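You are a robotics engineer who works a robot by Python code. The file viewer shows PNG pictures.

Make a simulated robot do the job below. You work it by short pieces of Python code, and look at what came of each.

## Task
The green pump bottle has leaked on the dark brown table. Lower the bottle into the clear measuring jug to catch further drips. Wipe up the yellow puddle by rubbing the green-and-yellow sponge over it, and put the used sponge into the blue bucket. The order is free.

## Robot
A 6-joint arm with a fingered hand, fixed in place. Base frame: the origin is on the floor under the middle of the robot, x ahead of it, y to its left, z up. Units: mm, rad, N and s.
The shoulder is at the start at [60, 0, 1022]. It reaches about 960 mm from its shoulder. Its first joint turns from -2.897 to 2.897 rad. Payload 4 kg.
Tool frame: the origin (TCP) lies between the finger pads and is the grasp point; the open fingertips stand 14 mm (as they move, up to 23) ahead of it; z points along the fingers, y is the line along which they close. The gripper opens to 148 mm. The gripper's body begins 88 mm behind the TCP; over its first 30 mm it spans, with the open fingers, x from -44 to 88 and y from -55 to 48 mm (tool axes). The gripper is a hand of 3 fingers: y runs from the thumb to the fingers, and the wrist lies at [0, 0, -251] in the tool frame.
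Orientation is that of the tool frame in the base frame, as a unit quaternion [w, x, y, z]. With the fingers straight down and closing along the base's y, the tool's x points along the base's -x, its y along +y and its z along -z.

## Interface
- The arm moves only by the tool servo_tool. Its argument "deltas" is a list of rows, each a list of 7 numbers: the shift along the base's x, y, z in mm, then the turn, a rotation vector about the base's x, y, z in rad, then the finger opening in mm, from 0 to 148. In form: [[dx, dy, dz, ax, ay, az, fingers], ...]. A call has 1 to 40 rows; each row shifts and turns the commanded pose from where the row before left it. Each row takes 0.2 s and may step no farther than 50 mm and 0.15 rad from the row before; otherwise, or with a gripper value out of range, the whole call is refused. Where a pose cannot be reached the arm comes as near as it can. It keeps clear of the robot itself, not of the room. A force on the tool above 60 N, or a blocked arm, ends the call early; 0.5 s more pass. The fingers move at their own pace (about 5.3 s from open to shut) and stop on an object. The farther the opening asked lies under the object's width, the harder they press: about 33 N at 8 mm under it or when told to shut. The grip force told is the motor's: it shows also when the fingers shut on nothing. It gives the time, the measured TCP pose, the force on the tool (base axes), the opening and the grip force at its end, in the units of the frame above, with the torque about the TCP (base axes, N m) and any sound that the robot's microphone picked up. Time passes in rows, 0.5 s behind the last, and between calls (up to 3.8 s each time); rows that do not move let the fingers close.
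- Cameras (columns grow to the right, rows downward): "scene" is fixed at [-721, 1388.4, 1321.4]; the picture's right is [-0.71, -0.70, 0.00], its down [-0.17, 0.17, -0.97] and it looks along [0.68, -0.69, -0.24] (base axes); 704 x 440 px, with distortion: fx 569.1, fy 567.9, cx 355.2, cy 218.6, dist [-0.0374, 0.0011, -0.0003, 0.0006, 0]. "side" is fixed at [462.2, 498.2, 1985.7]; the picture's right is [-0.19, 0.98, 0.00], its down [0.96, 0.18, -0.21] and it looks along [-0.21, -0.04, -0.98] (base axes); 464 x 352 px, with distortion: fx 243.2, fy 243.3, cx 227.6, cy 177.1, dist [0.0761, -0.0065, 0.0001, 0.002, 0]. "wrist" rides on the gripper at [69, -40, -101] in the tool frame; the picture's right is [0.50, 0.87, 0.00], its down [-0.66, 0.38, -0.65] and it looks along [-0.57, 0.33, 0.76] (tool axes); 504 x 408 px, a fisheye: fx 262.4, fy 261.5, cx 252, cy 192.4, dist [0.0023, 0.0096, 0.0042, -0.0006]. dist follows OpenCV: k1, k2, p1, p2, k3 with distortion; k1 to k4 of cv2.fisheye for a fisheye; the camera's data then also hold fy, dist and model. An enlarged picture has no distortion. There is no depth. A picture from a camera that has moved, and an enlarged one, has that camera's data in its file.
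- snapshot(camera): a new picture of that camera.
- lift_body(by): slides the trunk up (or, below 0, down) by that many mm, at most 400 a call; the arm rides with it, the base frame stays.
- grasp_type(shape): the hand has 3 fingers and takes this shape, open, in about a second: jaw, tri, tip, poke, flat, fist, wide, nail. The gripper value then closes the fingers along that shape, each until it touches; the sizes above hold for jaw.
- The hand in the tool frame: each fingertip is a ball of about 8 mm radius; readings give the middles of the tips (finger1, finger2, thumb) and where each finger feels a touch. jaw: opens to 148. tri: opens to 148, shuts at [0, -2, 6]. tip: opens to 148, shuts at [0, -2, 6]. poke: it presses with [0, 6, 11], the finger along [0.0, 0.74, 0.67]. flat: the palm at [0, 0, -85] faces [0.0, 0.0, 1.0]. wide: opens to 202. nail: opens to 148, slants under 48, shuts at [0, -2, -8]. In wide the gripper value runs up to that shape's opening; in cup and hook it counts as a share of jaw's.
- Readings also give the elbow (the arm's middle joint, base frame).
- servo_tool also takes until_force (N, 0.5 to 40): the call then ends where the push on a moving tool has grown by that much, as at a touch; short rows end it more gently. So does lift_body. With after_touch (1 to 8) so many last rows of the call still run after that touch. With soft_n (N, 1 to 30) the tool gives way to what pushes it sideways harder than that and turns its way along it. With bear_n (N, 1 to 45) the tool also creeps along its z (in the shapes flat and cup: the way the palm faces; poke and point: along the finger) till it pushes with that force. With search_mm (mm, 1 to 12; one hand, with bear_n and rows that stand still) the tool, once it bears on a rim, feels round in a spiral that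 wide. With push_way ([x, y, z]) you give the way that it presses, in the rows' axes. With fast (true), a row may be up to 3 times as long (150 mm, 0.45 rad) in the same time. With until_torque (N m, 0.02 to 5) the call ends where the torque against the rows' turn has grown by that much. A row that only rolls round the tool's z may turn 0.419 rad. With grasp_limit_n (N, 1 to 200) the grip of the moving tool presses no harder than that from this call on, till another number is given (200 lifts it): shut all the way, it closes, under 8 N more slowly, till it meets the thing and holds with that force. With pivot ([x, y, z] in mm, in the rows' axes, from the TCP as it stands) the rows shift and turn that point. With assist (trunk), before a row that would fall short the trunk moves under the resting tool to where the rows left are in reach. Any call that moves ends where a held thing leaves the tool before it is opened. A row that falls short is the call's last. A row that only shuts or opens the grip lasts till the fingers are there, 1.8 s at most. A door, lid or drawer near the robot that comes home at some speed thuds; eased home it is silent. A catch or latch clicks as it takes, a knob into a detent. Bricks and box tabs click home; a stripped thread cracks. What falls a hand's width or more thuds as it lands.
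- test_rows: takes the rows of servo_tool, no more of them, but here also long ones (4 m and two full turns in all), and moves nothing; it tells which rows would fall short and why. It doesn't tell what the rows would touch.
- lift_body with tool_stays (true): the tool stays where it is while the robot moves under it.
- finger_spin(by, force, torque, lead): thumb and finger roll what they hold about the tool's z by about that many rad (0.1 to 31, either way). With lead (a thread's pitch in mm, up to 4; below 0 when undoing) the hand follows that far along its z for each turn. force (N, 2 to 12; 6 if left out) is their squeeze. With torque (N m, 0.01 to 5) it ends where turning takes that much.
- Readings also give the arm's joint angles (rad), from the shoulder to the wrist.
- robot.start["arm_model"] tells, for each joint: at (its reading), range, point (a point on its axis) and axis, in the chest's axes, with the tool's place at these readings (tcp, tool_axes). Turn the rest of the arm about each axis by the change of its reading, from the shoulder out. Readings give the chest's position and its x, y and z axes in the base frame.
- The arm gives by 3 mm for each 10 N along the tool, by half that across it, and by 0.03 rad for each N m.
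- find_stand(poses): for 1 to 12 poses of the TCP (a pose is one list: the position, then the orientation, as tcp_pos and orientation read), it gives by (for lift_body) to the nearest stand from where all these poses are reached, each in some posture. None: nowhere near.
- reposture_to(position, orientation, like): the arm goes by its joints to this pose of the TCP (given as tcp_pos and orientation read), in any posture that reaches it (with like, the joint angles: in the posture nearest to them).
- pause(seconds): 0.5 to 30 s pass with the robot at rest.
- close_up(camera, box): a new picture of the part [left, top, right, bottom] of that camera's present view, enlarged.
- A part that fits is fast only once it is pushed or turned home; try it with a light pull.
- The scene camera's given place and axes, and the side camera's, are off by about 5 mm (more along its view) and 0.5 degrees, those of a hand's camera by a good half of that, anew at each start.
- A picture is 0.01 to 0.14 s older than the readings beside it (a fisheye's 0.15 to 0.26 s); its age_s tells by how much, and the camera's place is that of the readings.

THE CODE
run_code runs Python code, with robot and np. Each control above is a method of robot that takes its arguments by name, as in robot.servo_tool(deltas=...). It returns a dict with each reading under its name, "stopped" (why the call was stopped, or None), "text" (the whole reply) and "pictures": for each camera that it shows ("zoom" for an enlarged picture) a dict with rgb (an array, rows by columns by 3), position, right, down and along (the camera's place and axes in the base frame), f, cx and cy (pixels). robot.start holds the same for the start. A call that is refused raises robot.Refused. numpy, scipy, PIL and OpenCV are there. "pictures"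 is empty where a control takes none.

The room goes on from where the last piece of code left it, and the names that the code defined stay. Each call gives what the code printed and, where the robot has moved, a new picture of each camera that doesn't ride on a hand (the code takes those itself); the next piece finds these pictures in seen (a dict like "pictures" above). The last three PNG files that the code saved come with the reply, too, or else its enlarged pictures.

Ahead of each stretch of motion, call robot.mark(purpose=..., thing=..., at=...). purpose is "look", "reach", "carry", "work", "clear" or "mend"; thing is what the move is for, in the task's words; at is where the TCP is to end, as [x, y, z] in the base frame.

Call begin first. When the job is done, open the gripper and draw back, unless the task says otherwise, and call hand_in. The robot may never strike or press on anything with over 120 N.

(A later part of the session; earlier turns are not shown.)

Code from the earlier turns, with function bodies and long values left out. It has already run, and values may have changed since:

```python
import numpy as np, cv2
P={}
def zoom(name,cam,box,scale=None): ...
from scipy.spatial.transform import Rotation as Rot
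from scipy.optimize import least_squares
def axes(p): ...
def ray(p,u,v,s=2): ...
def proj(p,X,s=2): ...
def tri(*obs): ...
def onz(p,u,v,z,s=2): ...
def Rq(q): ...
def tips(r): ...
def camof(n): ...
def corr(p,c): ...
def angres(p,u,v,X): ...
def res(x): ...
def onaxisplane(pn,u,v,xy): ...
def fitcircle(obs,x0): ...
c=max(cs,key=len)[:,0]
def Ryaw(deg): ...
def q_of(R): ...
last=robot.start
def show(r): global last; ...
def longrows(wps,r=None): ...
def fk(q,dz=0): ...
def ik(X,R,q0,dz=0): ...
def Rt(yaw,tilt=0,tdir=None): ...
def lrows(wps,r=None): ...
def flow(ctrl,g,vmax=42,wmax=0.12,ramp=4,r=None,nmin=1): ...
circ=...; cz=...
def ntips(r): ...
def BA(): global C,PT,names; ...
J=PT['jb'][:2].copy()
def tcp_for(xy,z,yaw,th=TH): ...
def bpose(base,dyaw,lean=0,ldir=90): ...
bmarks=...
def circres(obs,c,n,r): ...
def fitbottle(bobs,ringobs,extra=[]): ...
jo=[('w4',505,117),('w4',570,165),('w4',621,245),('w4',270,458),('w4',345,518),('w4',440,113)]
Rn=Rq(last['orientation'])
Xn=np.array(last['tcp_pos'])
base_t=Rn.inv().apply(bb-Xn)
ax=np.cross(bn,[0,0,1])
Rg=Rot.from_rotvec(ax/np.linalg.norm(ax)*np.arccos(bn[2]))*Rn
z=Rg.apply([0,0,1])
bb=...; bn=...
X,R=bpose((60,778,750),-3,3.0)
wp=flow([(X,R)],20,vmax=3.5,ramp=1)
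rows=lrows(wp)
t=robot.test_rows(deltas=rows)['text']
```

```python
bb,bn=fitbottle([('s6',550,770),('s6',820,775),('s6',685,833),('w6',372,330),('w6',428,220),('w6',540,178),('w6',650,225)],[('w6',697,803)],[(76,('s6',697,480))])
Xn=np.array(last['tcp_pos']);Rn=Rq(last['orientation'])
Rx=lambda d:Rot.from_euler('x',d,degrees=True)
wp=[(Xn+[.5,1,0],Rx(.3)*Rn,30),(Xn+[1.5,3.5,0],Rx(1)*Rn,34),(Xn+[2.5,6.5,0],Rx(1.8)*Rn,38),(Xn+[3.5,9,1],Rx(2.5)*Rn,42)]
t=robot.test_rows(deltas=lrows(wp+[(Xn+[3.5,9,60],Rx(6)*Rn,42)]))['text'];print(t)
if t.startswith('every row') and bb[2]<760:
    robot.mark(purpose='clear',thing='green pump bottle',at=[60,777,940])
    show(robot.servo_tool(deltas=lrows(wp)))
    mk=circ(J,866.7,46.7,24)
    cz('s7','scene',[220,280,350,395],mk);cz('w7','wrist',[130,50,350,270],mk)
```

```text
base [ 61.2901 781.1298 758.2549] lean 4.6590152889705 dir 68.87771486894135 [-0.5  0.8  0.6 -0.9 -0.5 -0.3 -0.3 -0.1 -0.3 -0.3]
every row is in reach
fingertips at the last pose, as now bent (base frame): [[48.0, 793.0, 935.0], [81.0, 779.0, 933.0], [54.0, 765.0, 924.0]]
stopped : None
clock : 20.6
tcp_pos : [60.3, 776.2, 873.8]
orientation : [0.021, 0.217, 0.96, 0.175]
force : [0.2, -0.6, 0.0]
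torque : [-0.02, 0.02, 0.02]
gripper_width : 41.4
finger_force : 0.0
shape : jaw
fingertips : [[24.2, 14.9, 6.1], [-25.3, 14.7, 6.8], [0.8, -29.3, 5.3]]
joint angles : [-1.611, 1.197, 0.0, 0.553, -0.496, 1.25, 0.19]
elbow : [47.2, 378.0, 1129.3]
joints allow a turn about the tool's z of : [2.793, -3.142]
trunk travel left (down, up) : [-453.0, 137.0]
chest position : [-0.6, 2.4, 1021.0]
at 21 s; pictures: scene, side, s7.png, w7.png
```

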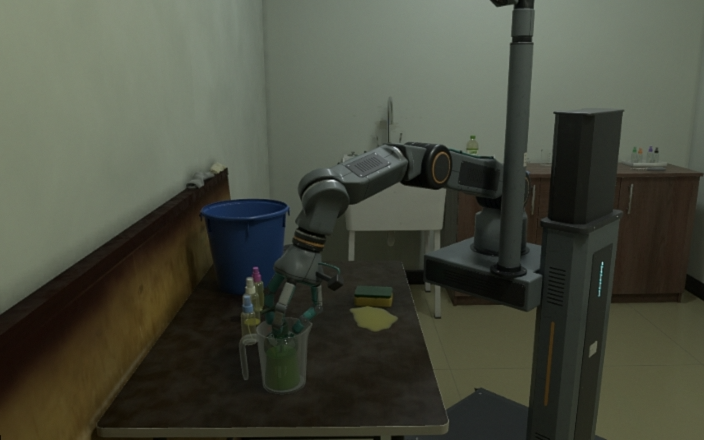

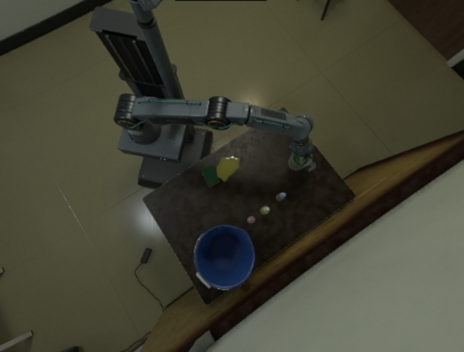

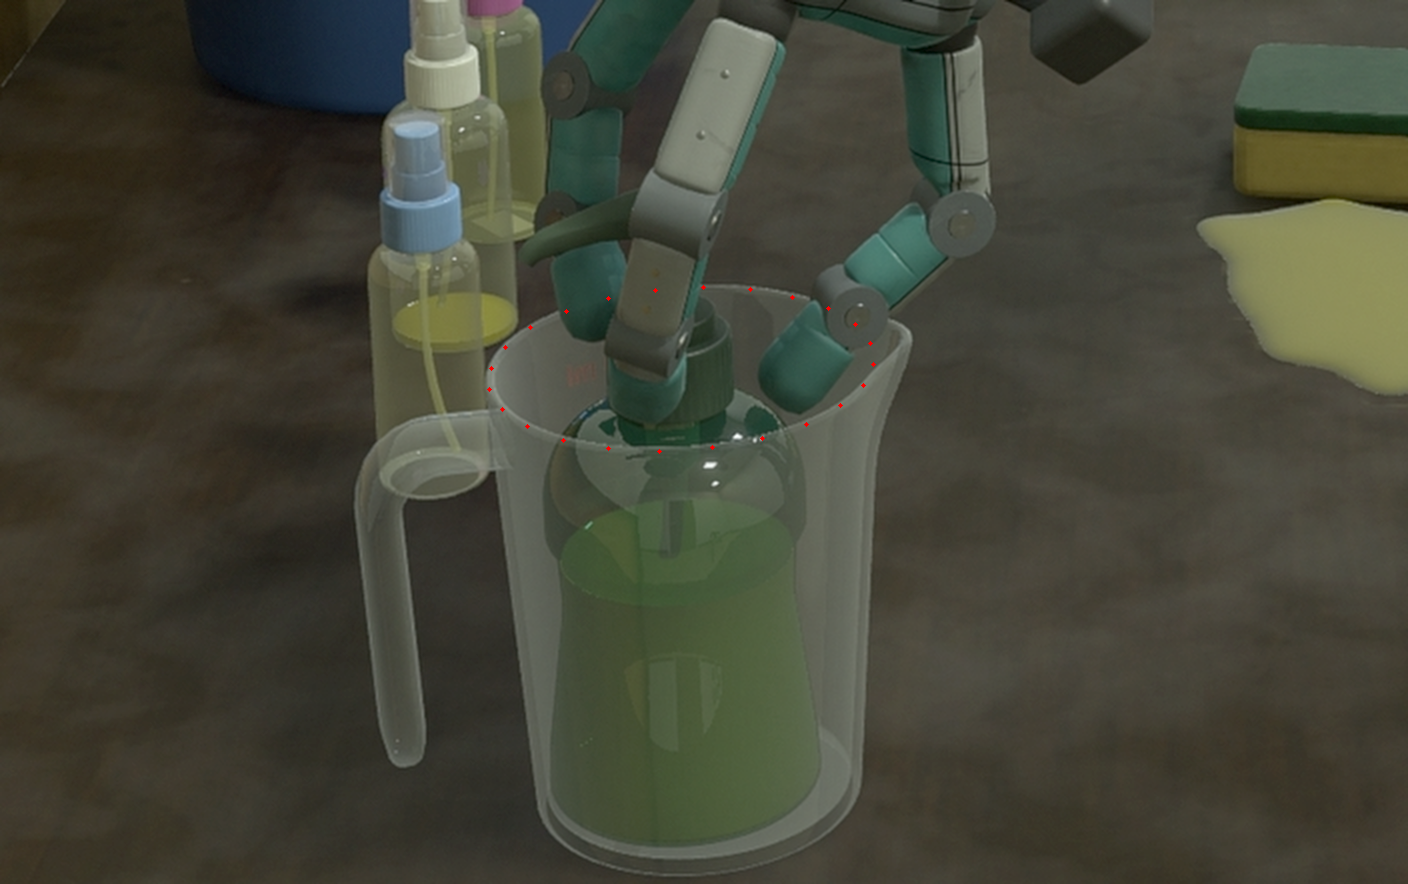

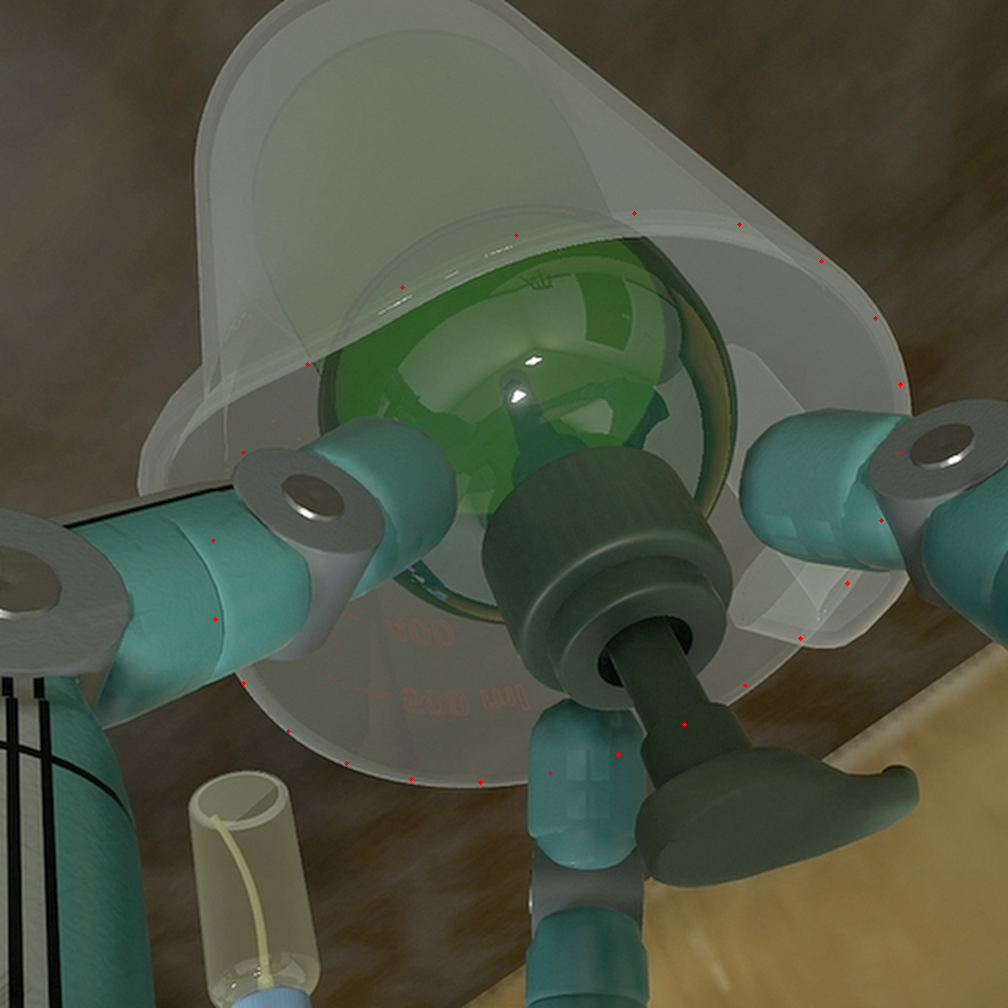

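```python
Xn=np.array(last['tcp_pos']);Rn=Rq(last['orientation'])
SP=np.array([PT[k] for k in('sp1','sp2','sp3','sp4')]);Sc=SP.mean(0)
u=(SP[0]-SP[1]+SP[3]-SP[2])[:2];u/=np.linalg.norm(u);ang=np.degrees(np.arctan2(u[1],u[0]));print(Sc,ang)
Xs=np.r_[Sc[:2]-9.2*u,775];Rs=Rt(ang-90)
ctrl=[(Xn+[0,0,45],Rx(2.5)*Rn),(Xn+[0,0,95],Rx(7)*Rn),((130,560,965),Rt(-40,12,80)),(Xs+[0,0,125],Rs),(Xs,Rs)]
wp=flow(ctrl,42,vmax=42,wmax=0.1,ramp=5)
g=42;wp2=[]
for X,R,_ in wp:
    if g>42 or X[2]>893: g=min(100,g+5.5)
    wp2.append((X,R,g))
for X,R,g in wp2: print(X.round(0),g)
rows=lrows(wp2);t=robot.test_rows(deltas=rows)['text'];print(len(rows),t)
```

```text
[213.7859 356.0148 781.7597] 37.096497366354534
[ 60. 776. 880.] 42
[ 60. 776. 899.] 47.5
[ 60. 776. 928.] 53.0
[ 64. 764. 958.] 58.5
[ 76. 726. 965.] 64.0
[ 89. 687. 967.] 69.5
[102. 648. 966.] 75.0
[114. 609. 964.] 80.5
[127. 571. 959.] 86.0
[141. 533. 952.] 91.5
[154. 495. 944.] 97.0
[167. 458. 933.] 100
[180. 422. 918.] 100
[192. 391. 895.] 100
[200. 368. 862.] 100
[204. 356. 828.] 100
[206. 352. 800.] 100
[206. 351. 781.] 100
[206. 350. 775.] 100
19 every row is in reach
fingertips at the last pose, as now bent (base frame): [[203.0, 380.0, 770.0], [233.0, 340.0, 770.0], [183.0, 333.0, 770.0]]
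at 21 s; pictures: scene, side
```

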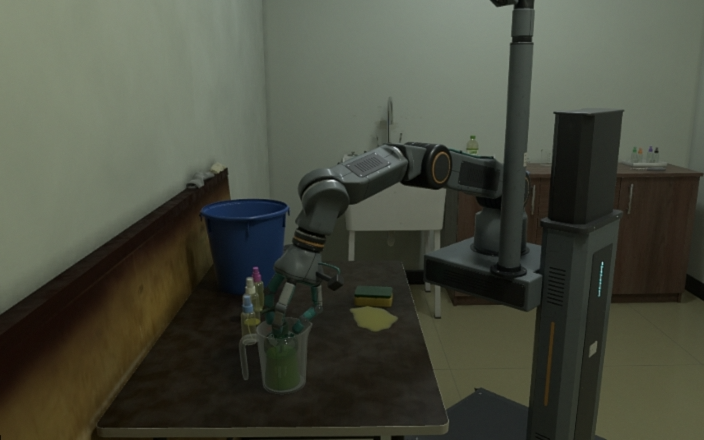

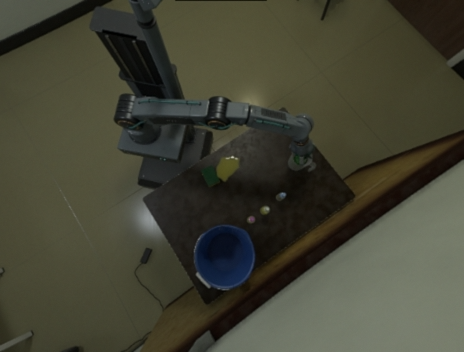

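```python
wp=flow([(Xn+[0,0,72],Rx(4.5)*Rn)],lambda X,f:42+max(0,X[2]-885)*0.28,vmax=17,ramp=2)
robot.mark(purpose='clear',thing='green pump bottle',at=[float(v) for v in wp[-1][0]])
r=robot.servo_tool(deltas=lrows(wp));last=r;print(r['stopped'],r['tcp_pos'],r['force'],r['gripper_width'],tips(r))
if r['stopped'] is None and r['tcp_pos'][2]>940 and abs(r['force'][2])<1.8:
    wp=flow([((90,690,965),Rt(-33,18,80)),(Xs+[0,0,145],Rs),(Xs,Rs)],lambda X,f:min(100,60+80*f),vmax=42,wmax=0.1,ramp=4)
    rows=lrows(wp);t=robot.test_rows(deltas=rows)['text'];print(len(rows),t,[w[0].round(0) for w in wp[-5:]])
    if t.startswith('every row'):
        robot.mark(purpose='reach',thing='green-and-yellow sponge',at=[float(v) for v in Xs])
        show(robot.servo_tool(deltas=rows))
mk=np.r_[ntips(last),SP]
cz('s8','scene',[325,250,425,340],mk);cz('w8','wrist',[100,20,400,290],mk)
```

```text
None [59.5, 776.0, 948.4] [-0.4, 1.1, -0.5] 58.0 [[ 38.4103 806.751  952.6082]
 [ 96.5386 780.0543 948.4377]
 [ 44.6748 748.1193 927.2137]]
16 every row is in reach
fingertips at the last pose, as now bent (base frame): [[202.0, 387.0, 767.0], [241.0, 337.0, 767.0], [177.0, 328.0, 767.0]] [array([196., 380., 875.]), array([203., 361., 839.]), array([206., 353., 806.]), array([206., 351., 783.]), array([206., 350., 775.])]
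stopped : None
clock : 26.6
tcp_pos : [206.9, 350.7, 774.0]
orientation : [0.0, 0.446, 0.895, 0.0]
force : [-0.2, -0.2, -0.9]
torque : [0.03, -0.01, -0.01]
gripper_width : 99.1
finger_force : 0.1
shape : jaw
fingertips : [[49.9, 29.3, 5.7], [-50.0, 28.7, 5.4], [0.5, -58.2, 5.7]]
joint angles : [-1.169, 0.63, 0.0, 2.248, -0.079, 0.302, 0.449]
elbow : [160.8, 242.6, 1320.0]
joints allow a turn about the tool's z of : [2.618, -3.491]
trunk travel left (down, up) : [-453.0, 137.0]
chest position : [-0.1, 1.0, 1020.5]
at 27 s; pictures: scene, side, s8.png, w8.png
```

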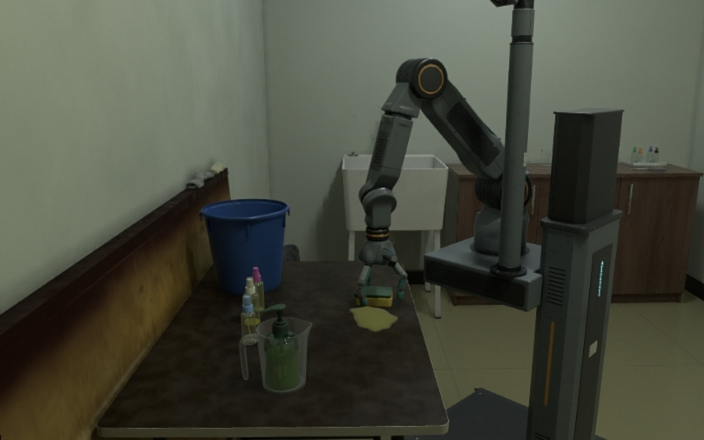

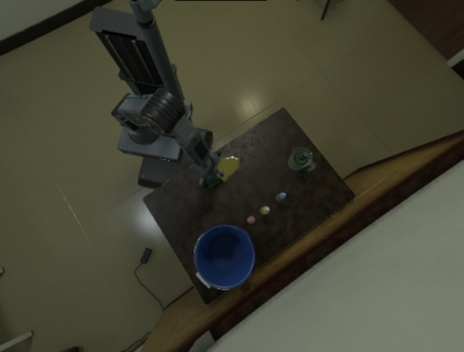

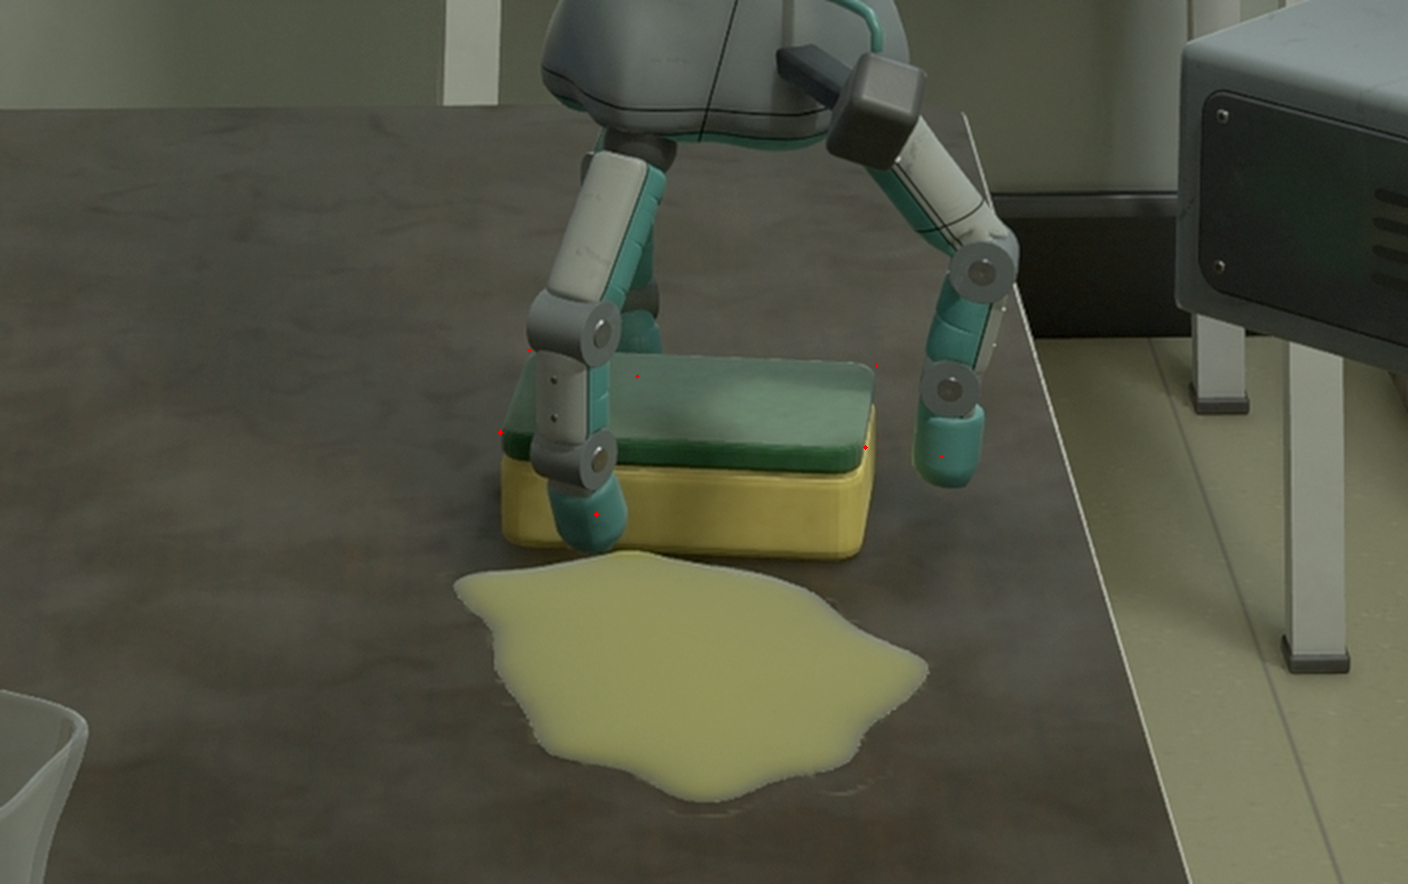

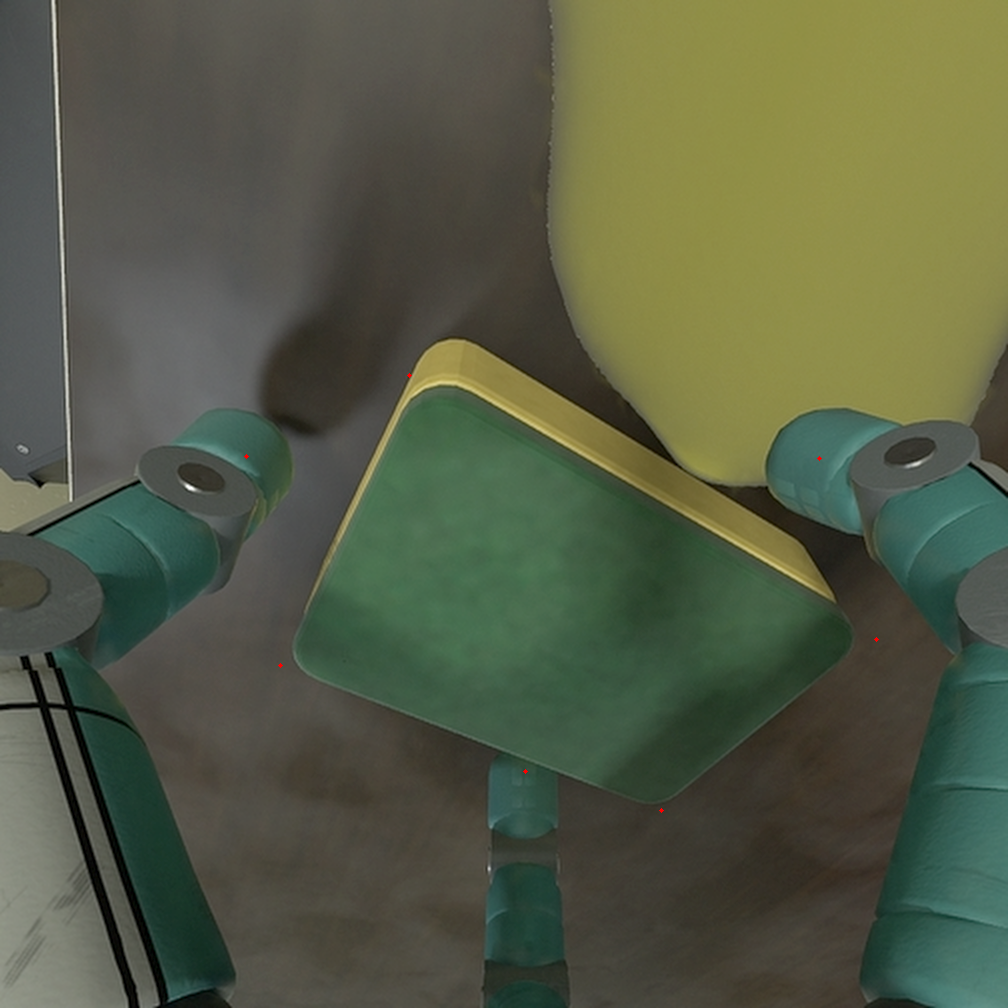

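```python
show(robot.servo_tool(deltas=[[0,0,0,0,0,0,67],[0,0,0,0,0,0,67],[0,0,0,0,0,0,67]]))
v=np.array([-u[1],u[0]])
PUD=np.array([onz('dA',a,b,751.3,1) for a,b in c])
DROPS=np.array([onz('dA',a,b,751.3) for a,b in [(612,49),(590,52),(672,95),(688,120)]])
uv=lambda X:np.c_[(np.atleast_2d(X)[:,:2]-Sc[:2])@u,(np.atleast_2d(X)[:,:2]-Sc[:2])@v]
print(uv(PUD)[::18].round(0).tolist(),uv(PUD).min(0),uv(PUD).max(0),uv(DROPS),'edge',uv([onz('dA',0,237,751),onz('dA',367,0,751)]))
cz('s9','scene',[325,250,425,340]);cz('w9','wrist',None,np.r_[PUD[::18],DROPS])
```

```text
stopped : None
clock : 28.5
tcp_pos : [206.8, 351.1, 774.4]
orientation : [0.0, 0.446, 0.895, 0.0]
force : [0.7, 0.3, -0.6]
mean force : [0.14, 0.05, 0.05]
torque : [0.01, -0.03, 0.04]
gripper_width : 47.3
finger_force : 1.2
shape : jaw
fingertips : [[29.1, 17.1, 6.0], [-28.1, 15.7, 5.4], [-0.4, -32.1, 5.8]]
joint angles : [-1.173, 0.63, 0.0, 2.248, -0.079, 0.302, 0.45]
elbow : [160.8, 242.6, 1320.0]
joints allow a turn about the tool's z of : [2.618, -3.491]
trunk travel left (down, up) : [-453.0, 137.0]
chest position : [-0.2, 1.0, 1020.5]
[[-52.0, 147.0], [-54.0, 132.0], [-61.0, 119.0], [-66.0, 105.0], [-62.0, 89.0], [-51.0, 78.0], [-41.0, 64.0], [-31.0, 50.0], [-18.0, 43.0], [-4.0, 38.0], [12.0, 35.0], [26.0, 42.0], [43.0, 49.0], [51.0, 61.0], [43.0, 77.0], [37.0, 94.0], [33.0, 112.0], [26.0, 130.0], [19.0, 149.0], [7.0, 159.0], [-7.0, 165.0], [-18.0, 176.0], [-31.0, 167.0], [-45.0, 158.0]] [-66.8722  34.7284] [ 52.4298 176.299 ] [[-53.7846 171.1688]
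 [-56.6489 162.4995]
 [-25.3012 184.3126]
 [-12.9143 185.3421]] edge [[ -93.0027  -86.9256]
 [-117.5982   90.2535]]
at 29 s; pictures: scene, side, s9.png, w9.png
```

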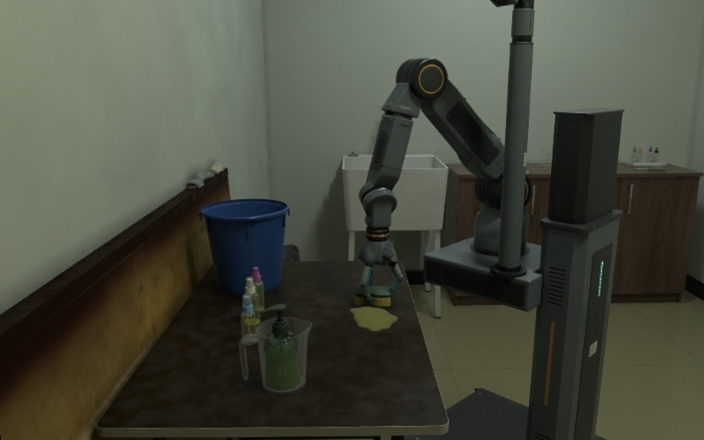

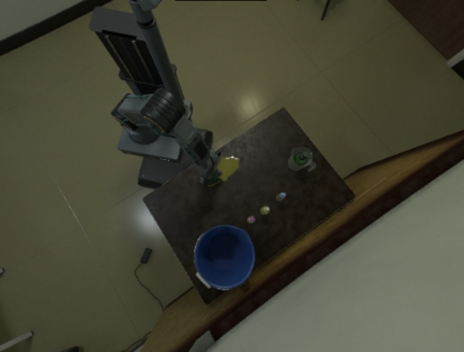

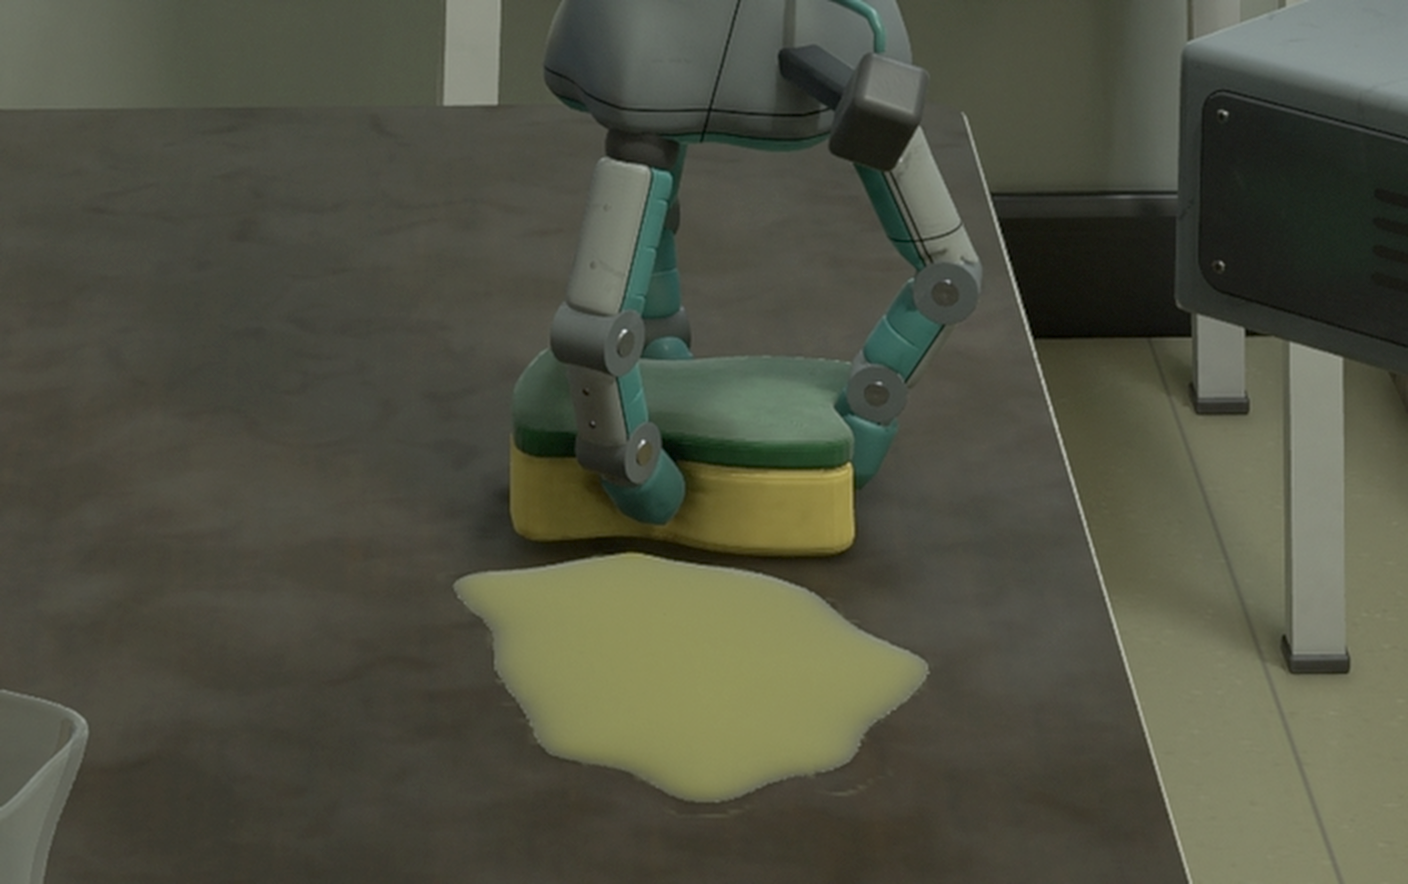

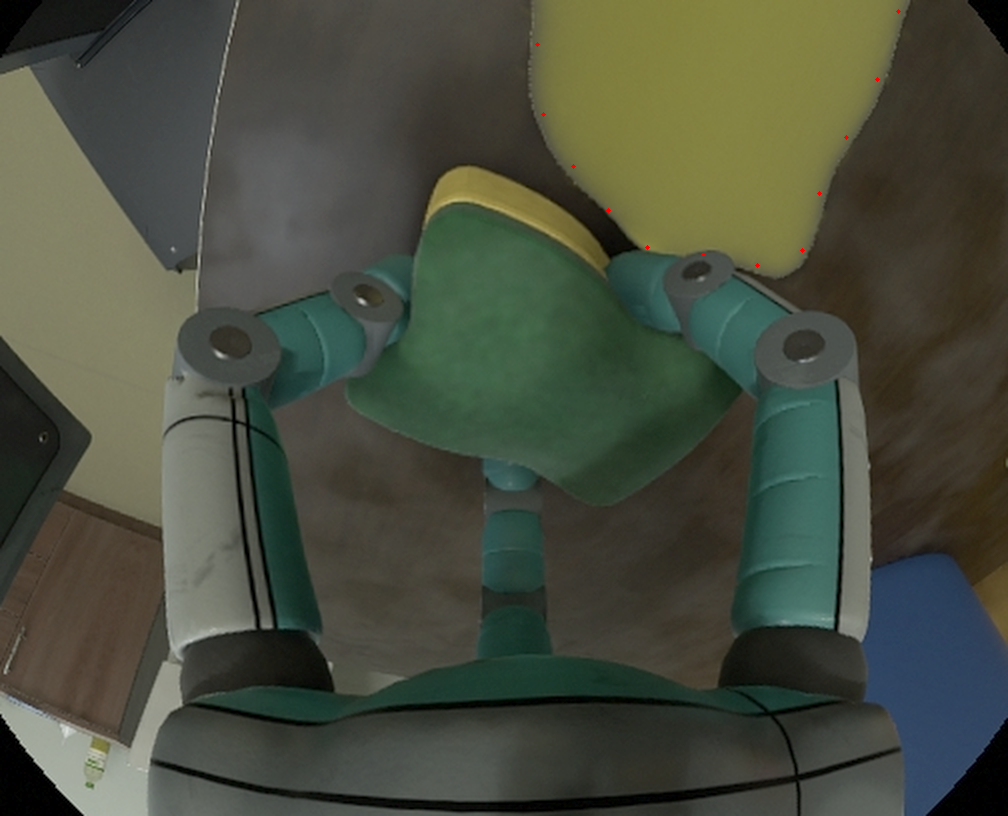

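```python
r=robot.pause(seconds=0.5);show(r);print(r['text'])
cz('s10','scene',[325,250,425,340]);cz('w10','wrist',None)
```

```text
stopped : None
clock : 29.1
tcp_pos : [206.8, 351.1, 774.5]
orientation : [0.0, 0.446, 0.895, 0.0]
force : [0.4, 0.1, 0.2]
mean force : [-0.13, -0.05, 0.14]
torque : [0.02, -0.01, -0.04]
gripper_width : 49.9
finger_force : 0.5
shape : jaw
fingertips : [[32.3, 17.3, 7.3], [-29.9, 17.4, 7.2], [-0.2, -33.0, 6.2]]
joint angles : [-1.173, 0.63, 0.0, 2.248, -0.079, 0.302, 0.45]
elbow : [160.8, 242.6, 1320.0]
trunk travel left (down, up) : [-453.0, 137.0]
chest position : [-0.2, 1.0, 1020.6]
clock: 29.1
tcp_pos: [206.8, 351.1, 774.5]
orientation: [0.0, 0.446, 0.895, 0.0]
force: [0.4, 0.1, 0.2]
mean force: [-0.13, -0.05, 0.14]
torque: [0.02, -0.01, -0.04]
gripper_width: 49.9
finger_force: 0.5
shape: jaw
fingertips: [[32.3, 17.3, 7.3], [-29.9, 17.4, 7.2], [-0.2, -33.0, 6.2]]
joint angles: [-1.173, 0.63, 0.0, 2.248, -0.079, 0.302, 0.45]
elbow: [160.8, 242.6, 1320.0]
trunk travel left (down, up): [-453.0, 137.0]
chest position: [-0.2, 1.0, 1020.6]
chest axes: [[1.0, 0.0, 0.0002], [0.0, 1.0, -0.0013], [-0.0002, 0.0013, 1.0]]
at 29 s; pictures: scene, side, s10.png, w10.png
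```

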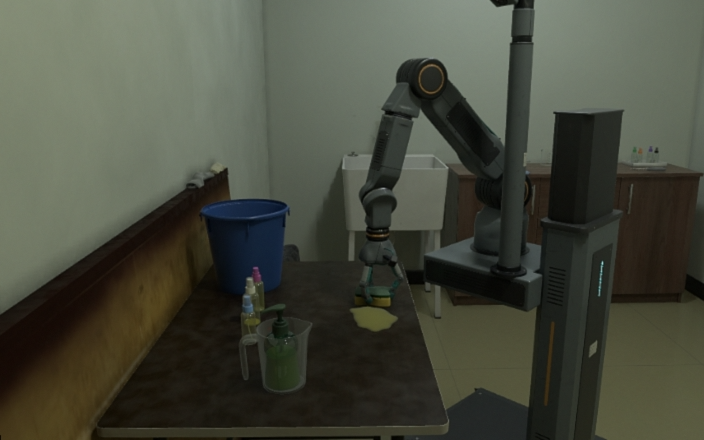

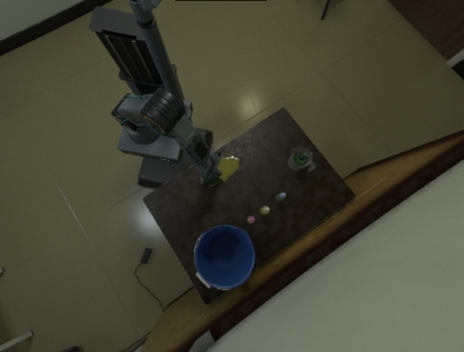

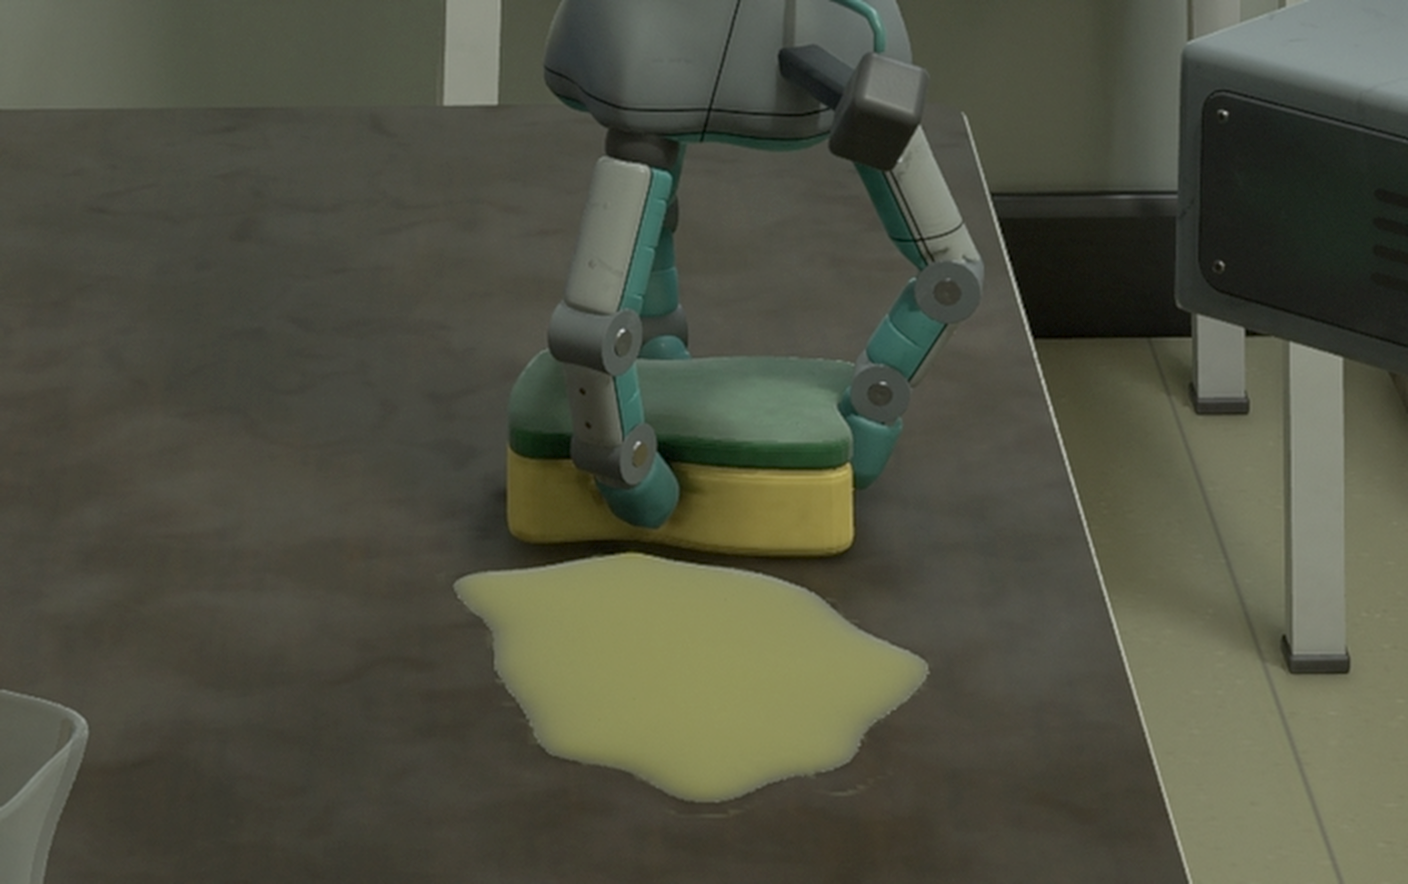

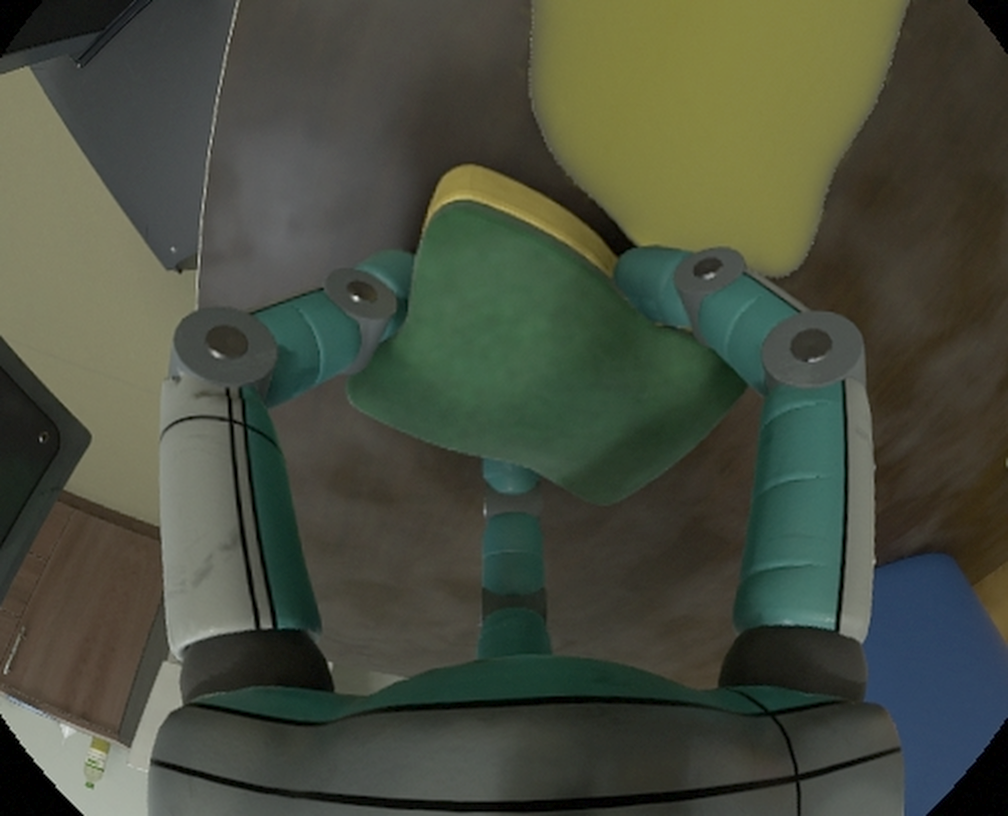

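```python
X00=np.array(last['tcp_pos']);Rw=Rq(last['orientation'])
def W(a,b,z): return np.r_[X00[:2]+a*u+b*v,z]
robot.mark(purpose='work',thing='yellow puddle',at=[float(x) for x in W(16,65,771)])
G=58
r0=dict(last);r0['tcp_pos']=W(0,0,771)
wp=[(W(0,0,773),Rw,G),(W(0,0,771),Rw,G)]+flow([(W(16,20,771),Rw),(W(16,65,771),Rw)],G,vmax=8,ramp=2,r=r0)
show(robot.servo_tool(deltas=lrows(wp)))
cz('s11','scene',[325,250,425,340]);cz('w11','wrist',None)
```

```text
stopped : None
clock : 32.1
tcp_pos : [181.5, 412.4, 770.7]
orientation : [0.001, 0.446, 0.895, 0.0]
force : [1.6, -1.0, 2.8]
torque : [-0.02, -0.01, 0.0]
gripper_width : 51.2
finger_force : 0.7
shape : jaw
fingertips : [[31.8, 18.2, 6.0], [-31.7, 16.4, 7.6], [0.2, -34.0, 7.3]]
joint angles : [-1.286, 0.693, 0.0, 2.077, -0.113, 0.429, 0.534]
elbow : [139.6, 267.0, 1297.6]
joints allow a turn about the tool's z of : [2.443, -3.491]
trunk travel left (down, up) : [-453.0, 137.0]
chest position : [-0.2, 1.0, 1020.6]
at 32 s; pictures: scene, side, s11.png, w11.png
```

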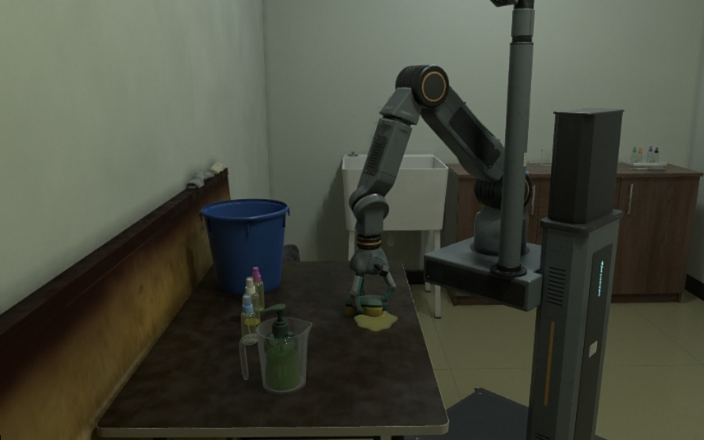

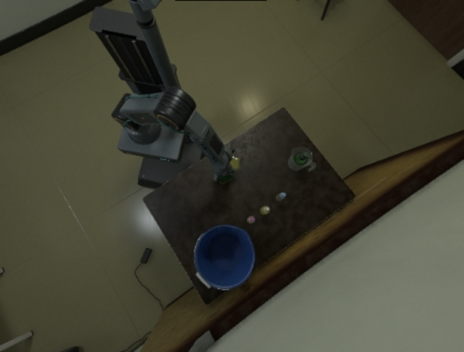

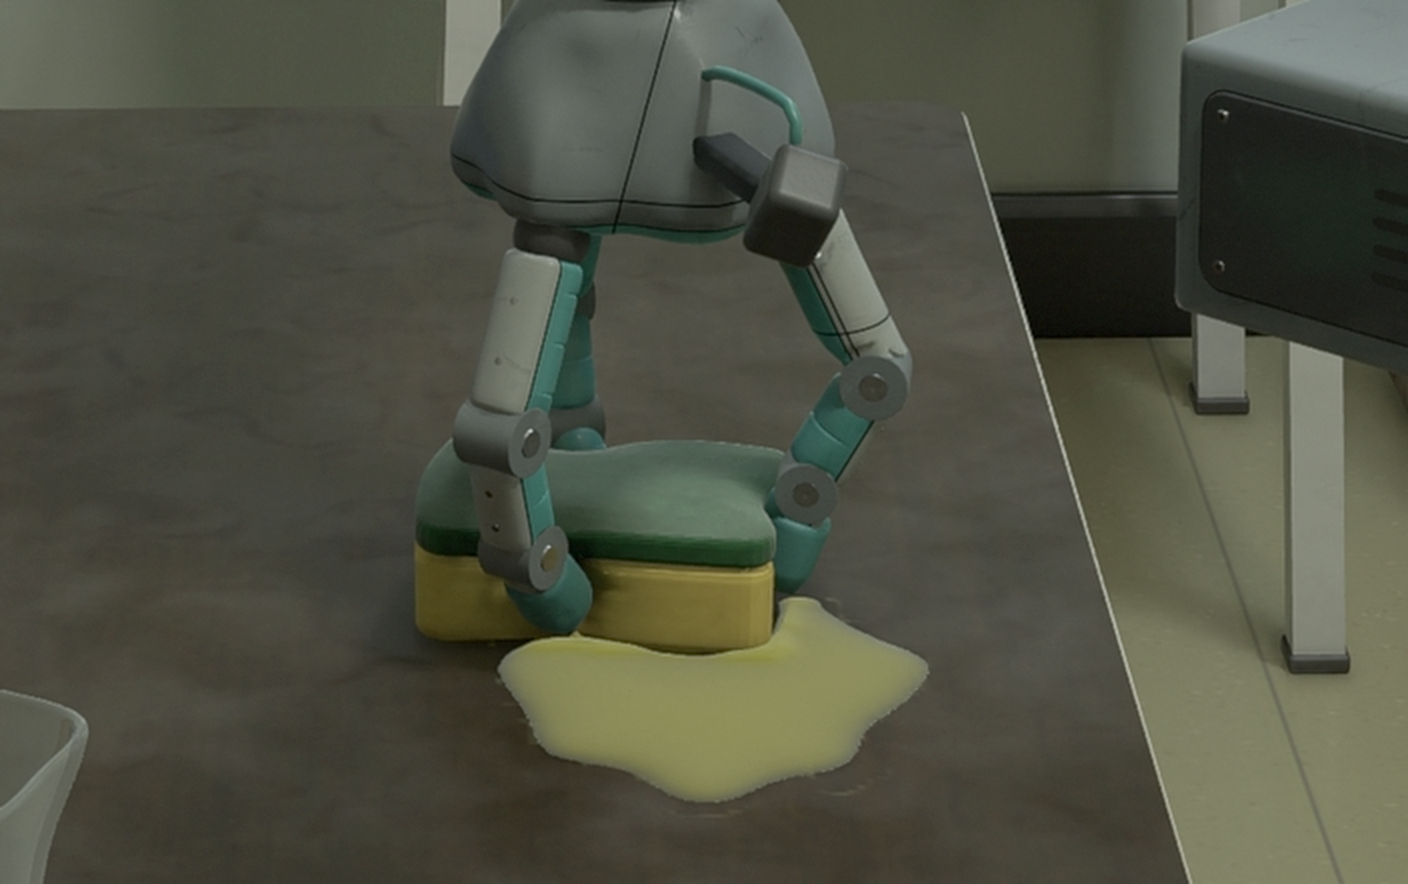

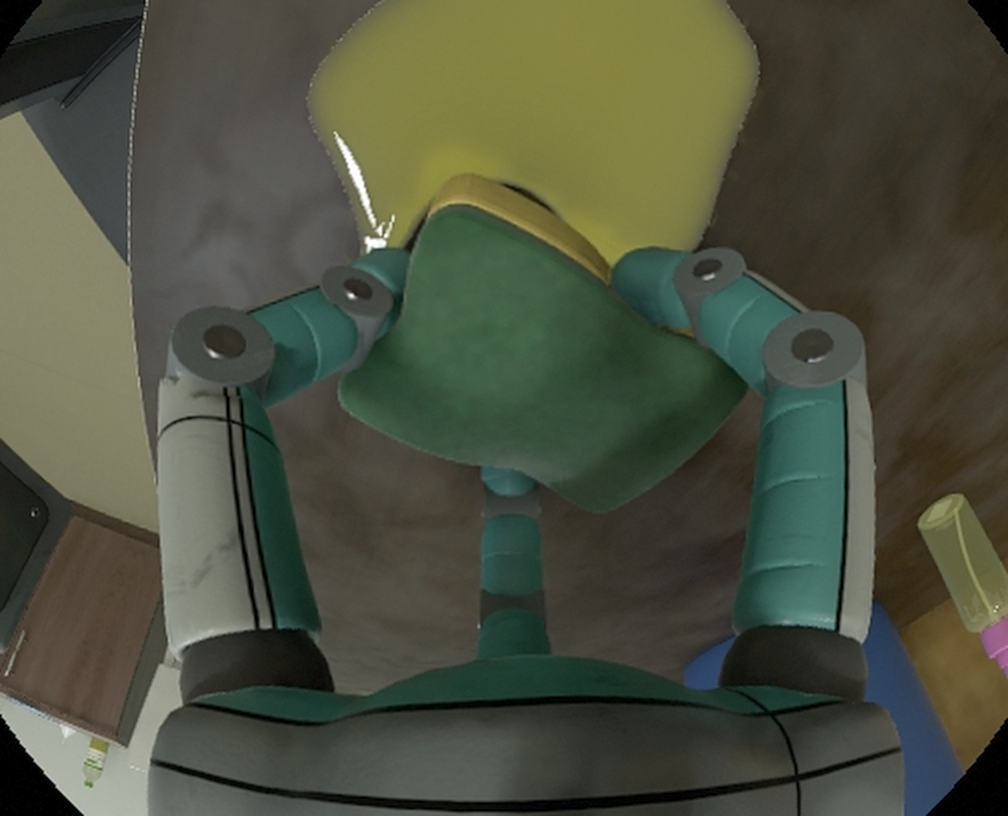

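```python
ZW=770.7
robot.mark(purpose='work',thing='yellow puddle',at=[float(x) for x in W(-8,182,ZW)])
wp=flow([(W(16,140,ZW),Rw),(W(-8,182,ZW),Rw)],G,vmax=8,ramp=2)
show(robot.servo_tool(deltas=lrows(wp)))
cz('s12','scene',[325,270,425,355]);cz('w12','wrist',None);cz('d12','side',[200,140,270,190])
```

```text
stopped : None
clock : 35.9
tcp_pos : [90.5, 491.9, 771.5]
orientation : [0.002, 0.446, 0.895, 0.0]
force : [1.4, -2.2, 3.5]
torque : [-0.03, -0.06, 0.01]
gripper_width : 51.2
finger_force : 0.2
shape : jaw
fingertips : [[31.8, 18.2, 6.0], [-32.0, 18.1, 6.2], [0.2, -34.0, 7.3]]
joint angles : [-1.51, 0.782, 0.0, 1.838, -0.161, 0.606, 0.712]
elbow : [77.0, 304.2, 1272.1]
joints allow a turn about the tool's z of : [2.269, -3.665]
trunk travel left (down, up) : [-453.0, 137.0]
chest position : [-0.4, 1.1, 1020.6]
at 36 s; pictures: scene, side, s12.png, w12.png, d12.png
```

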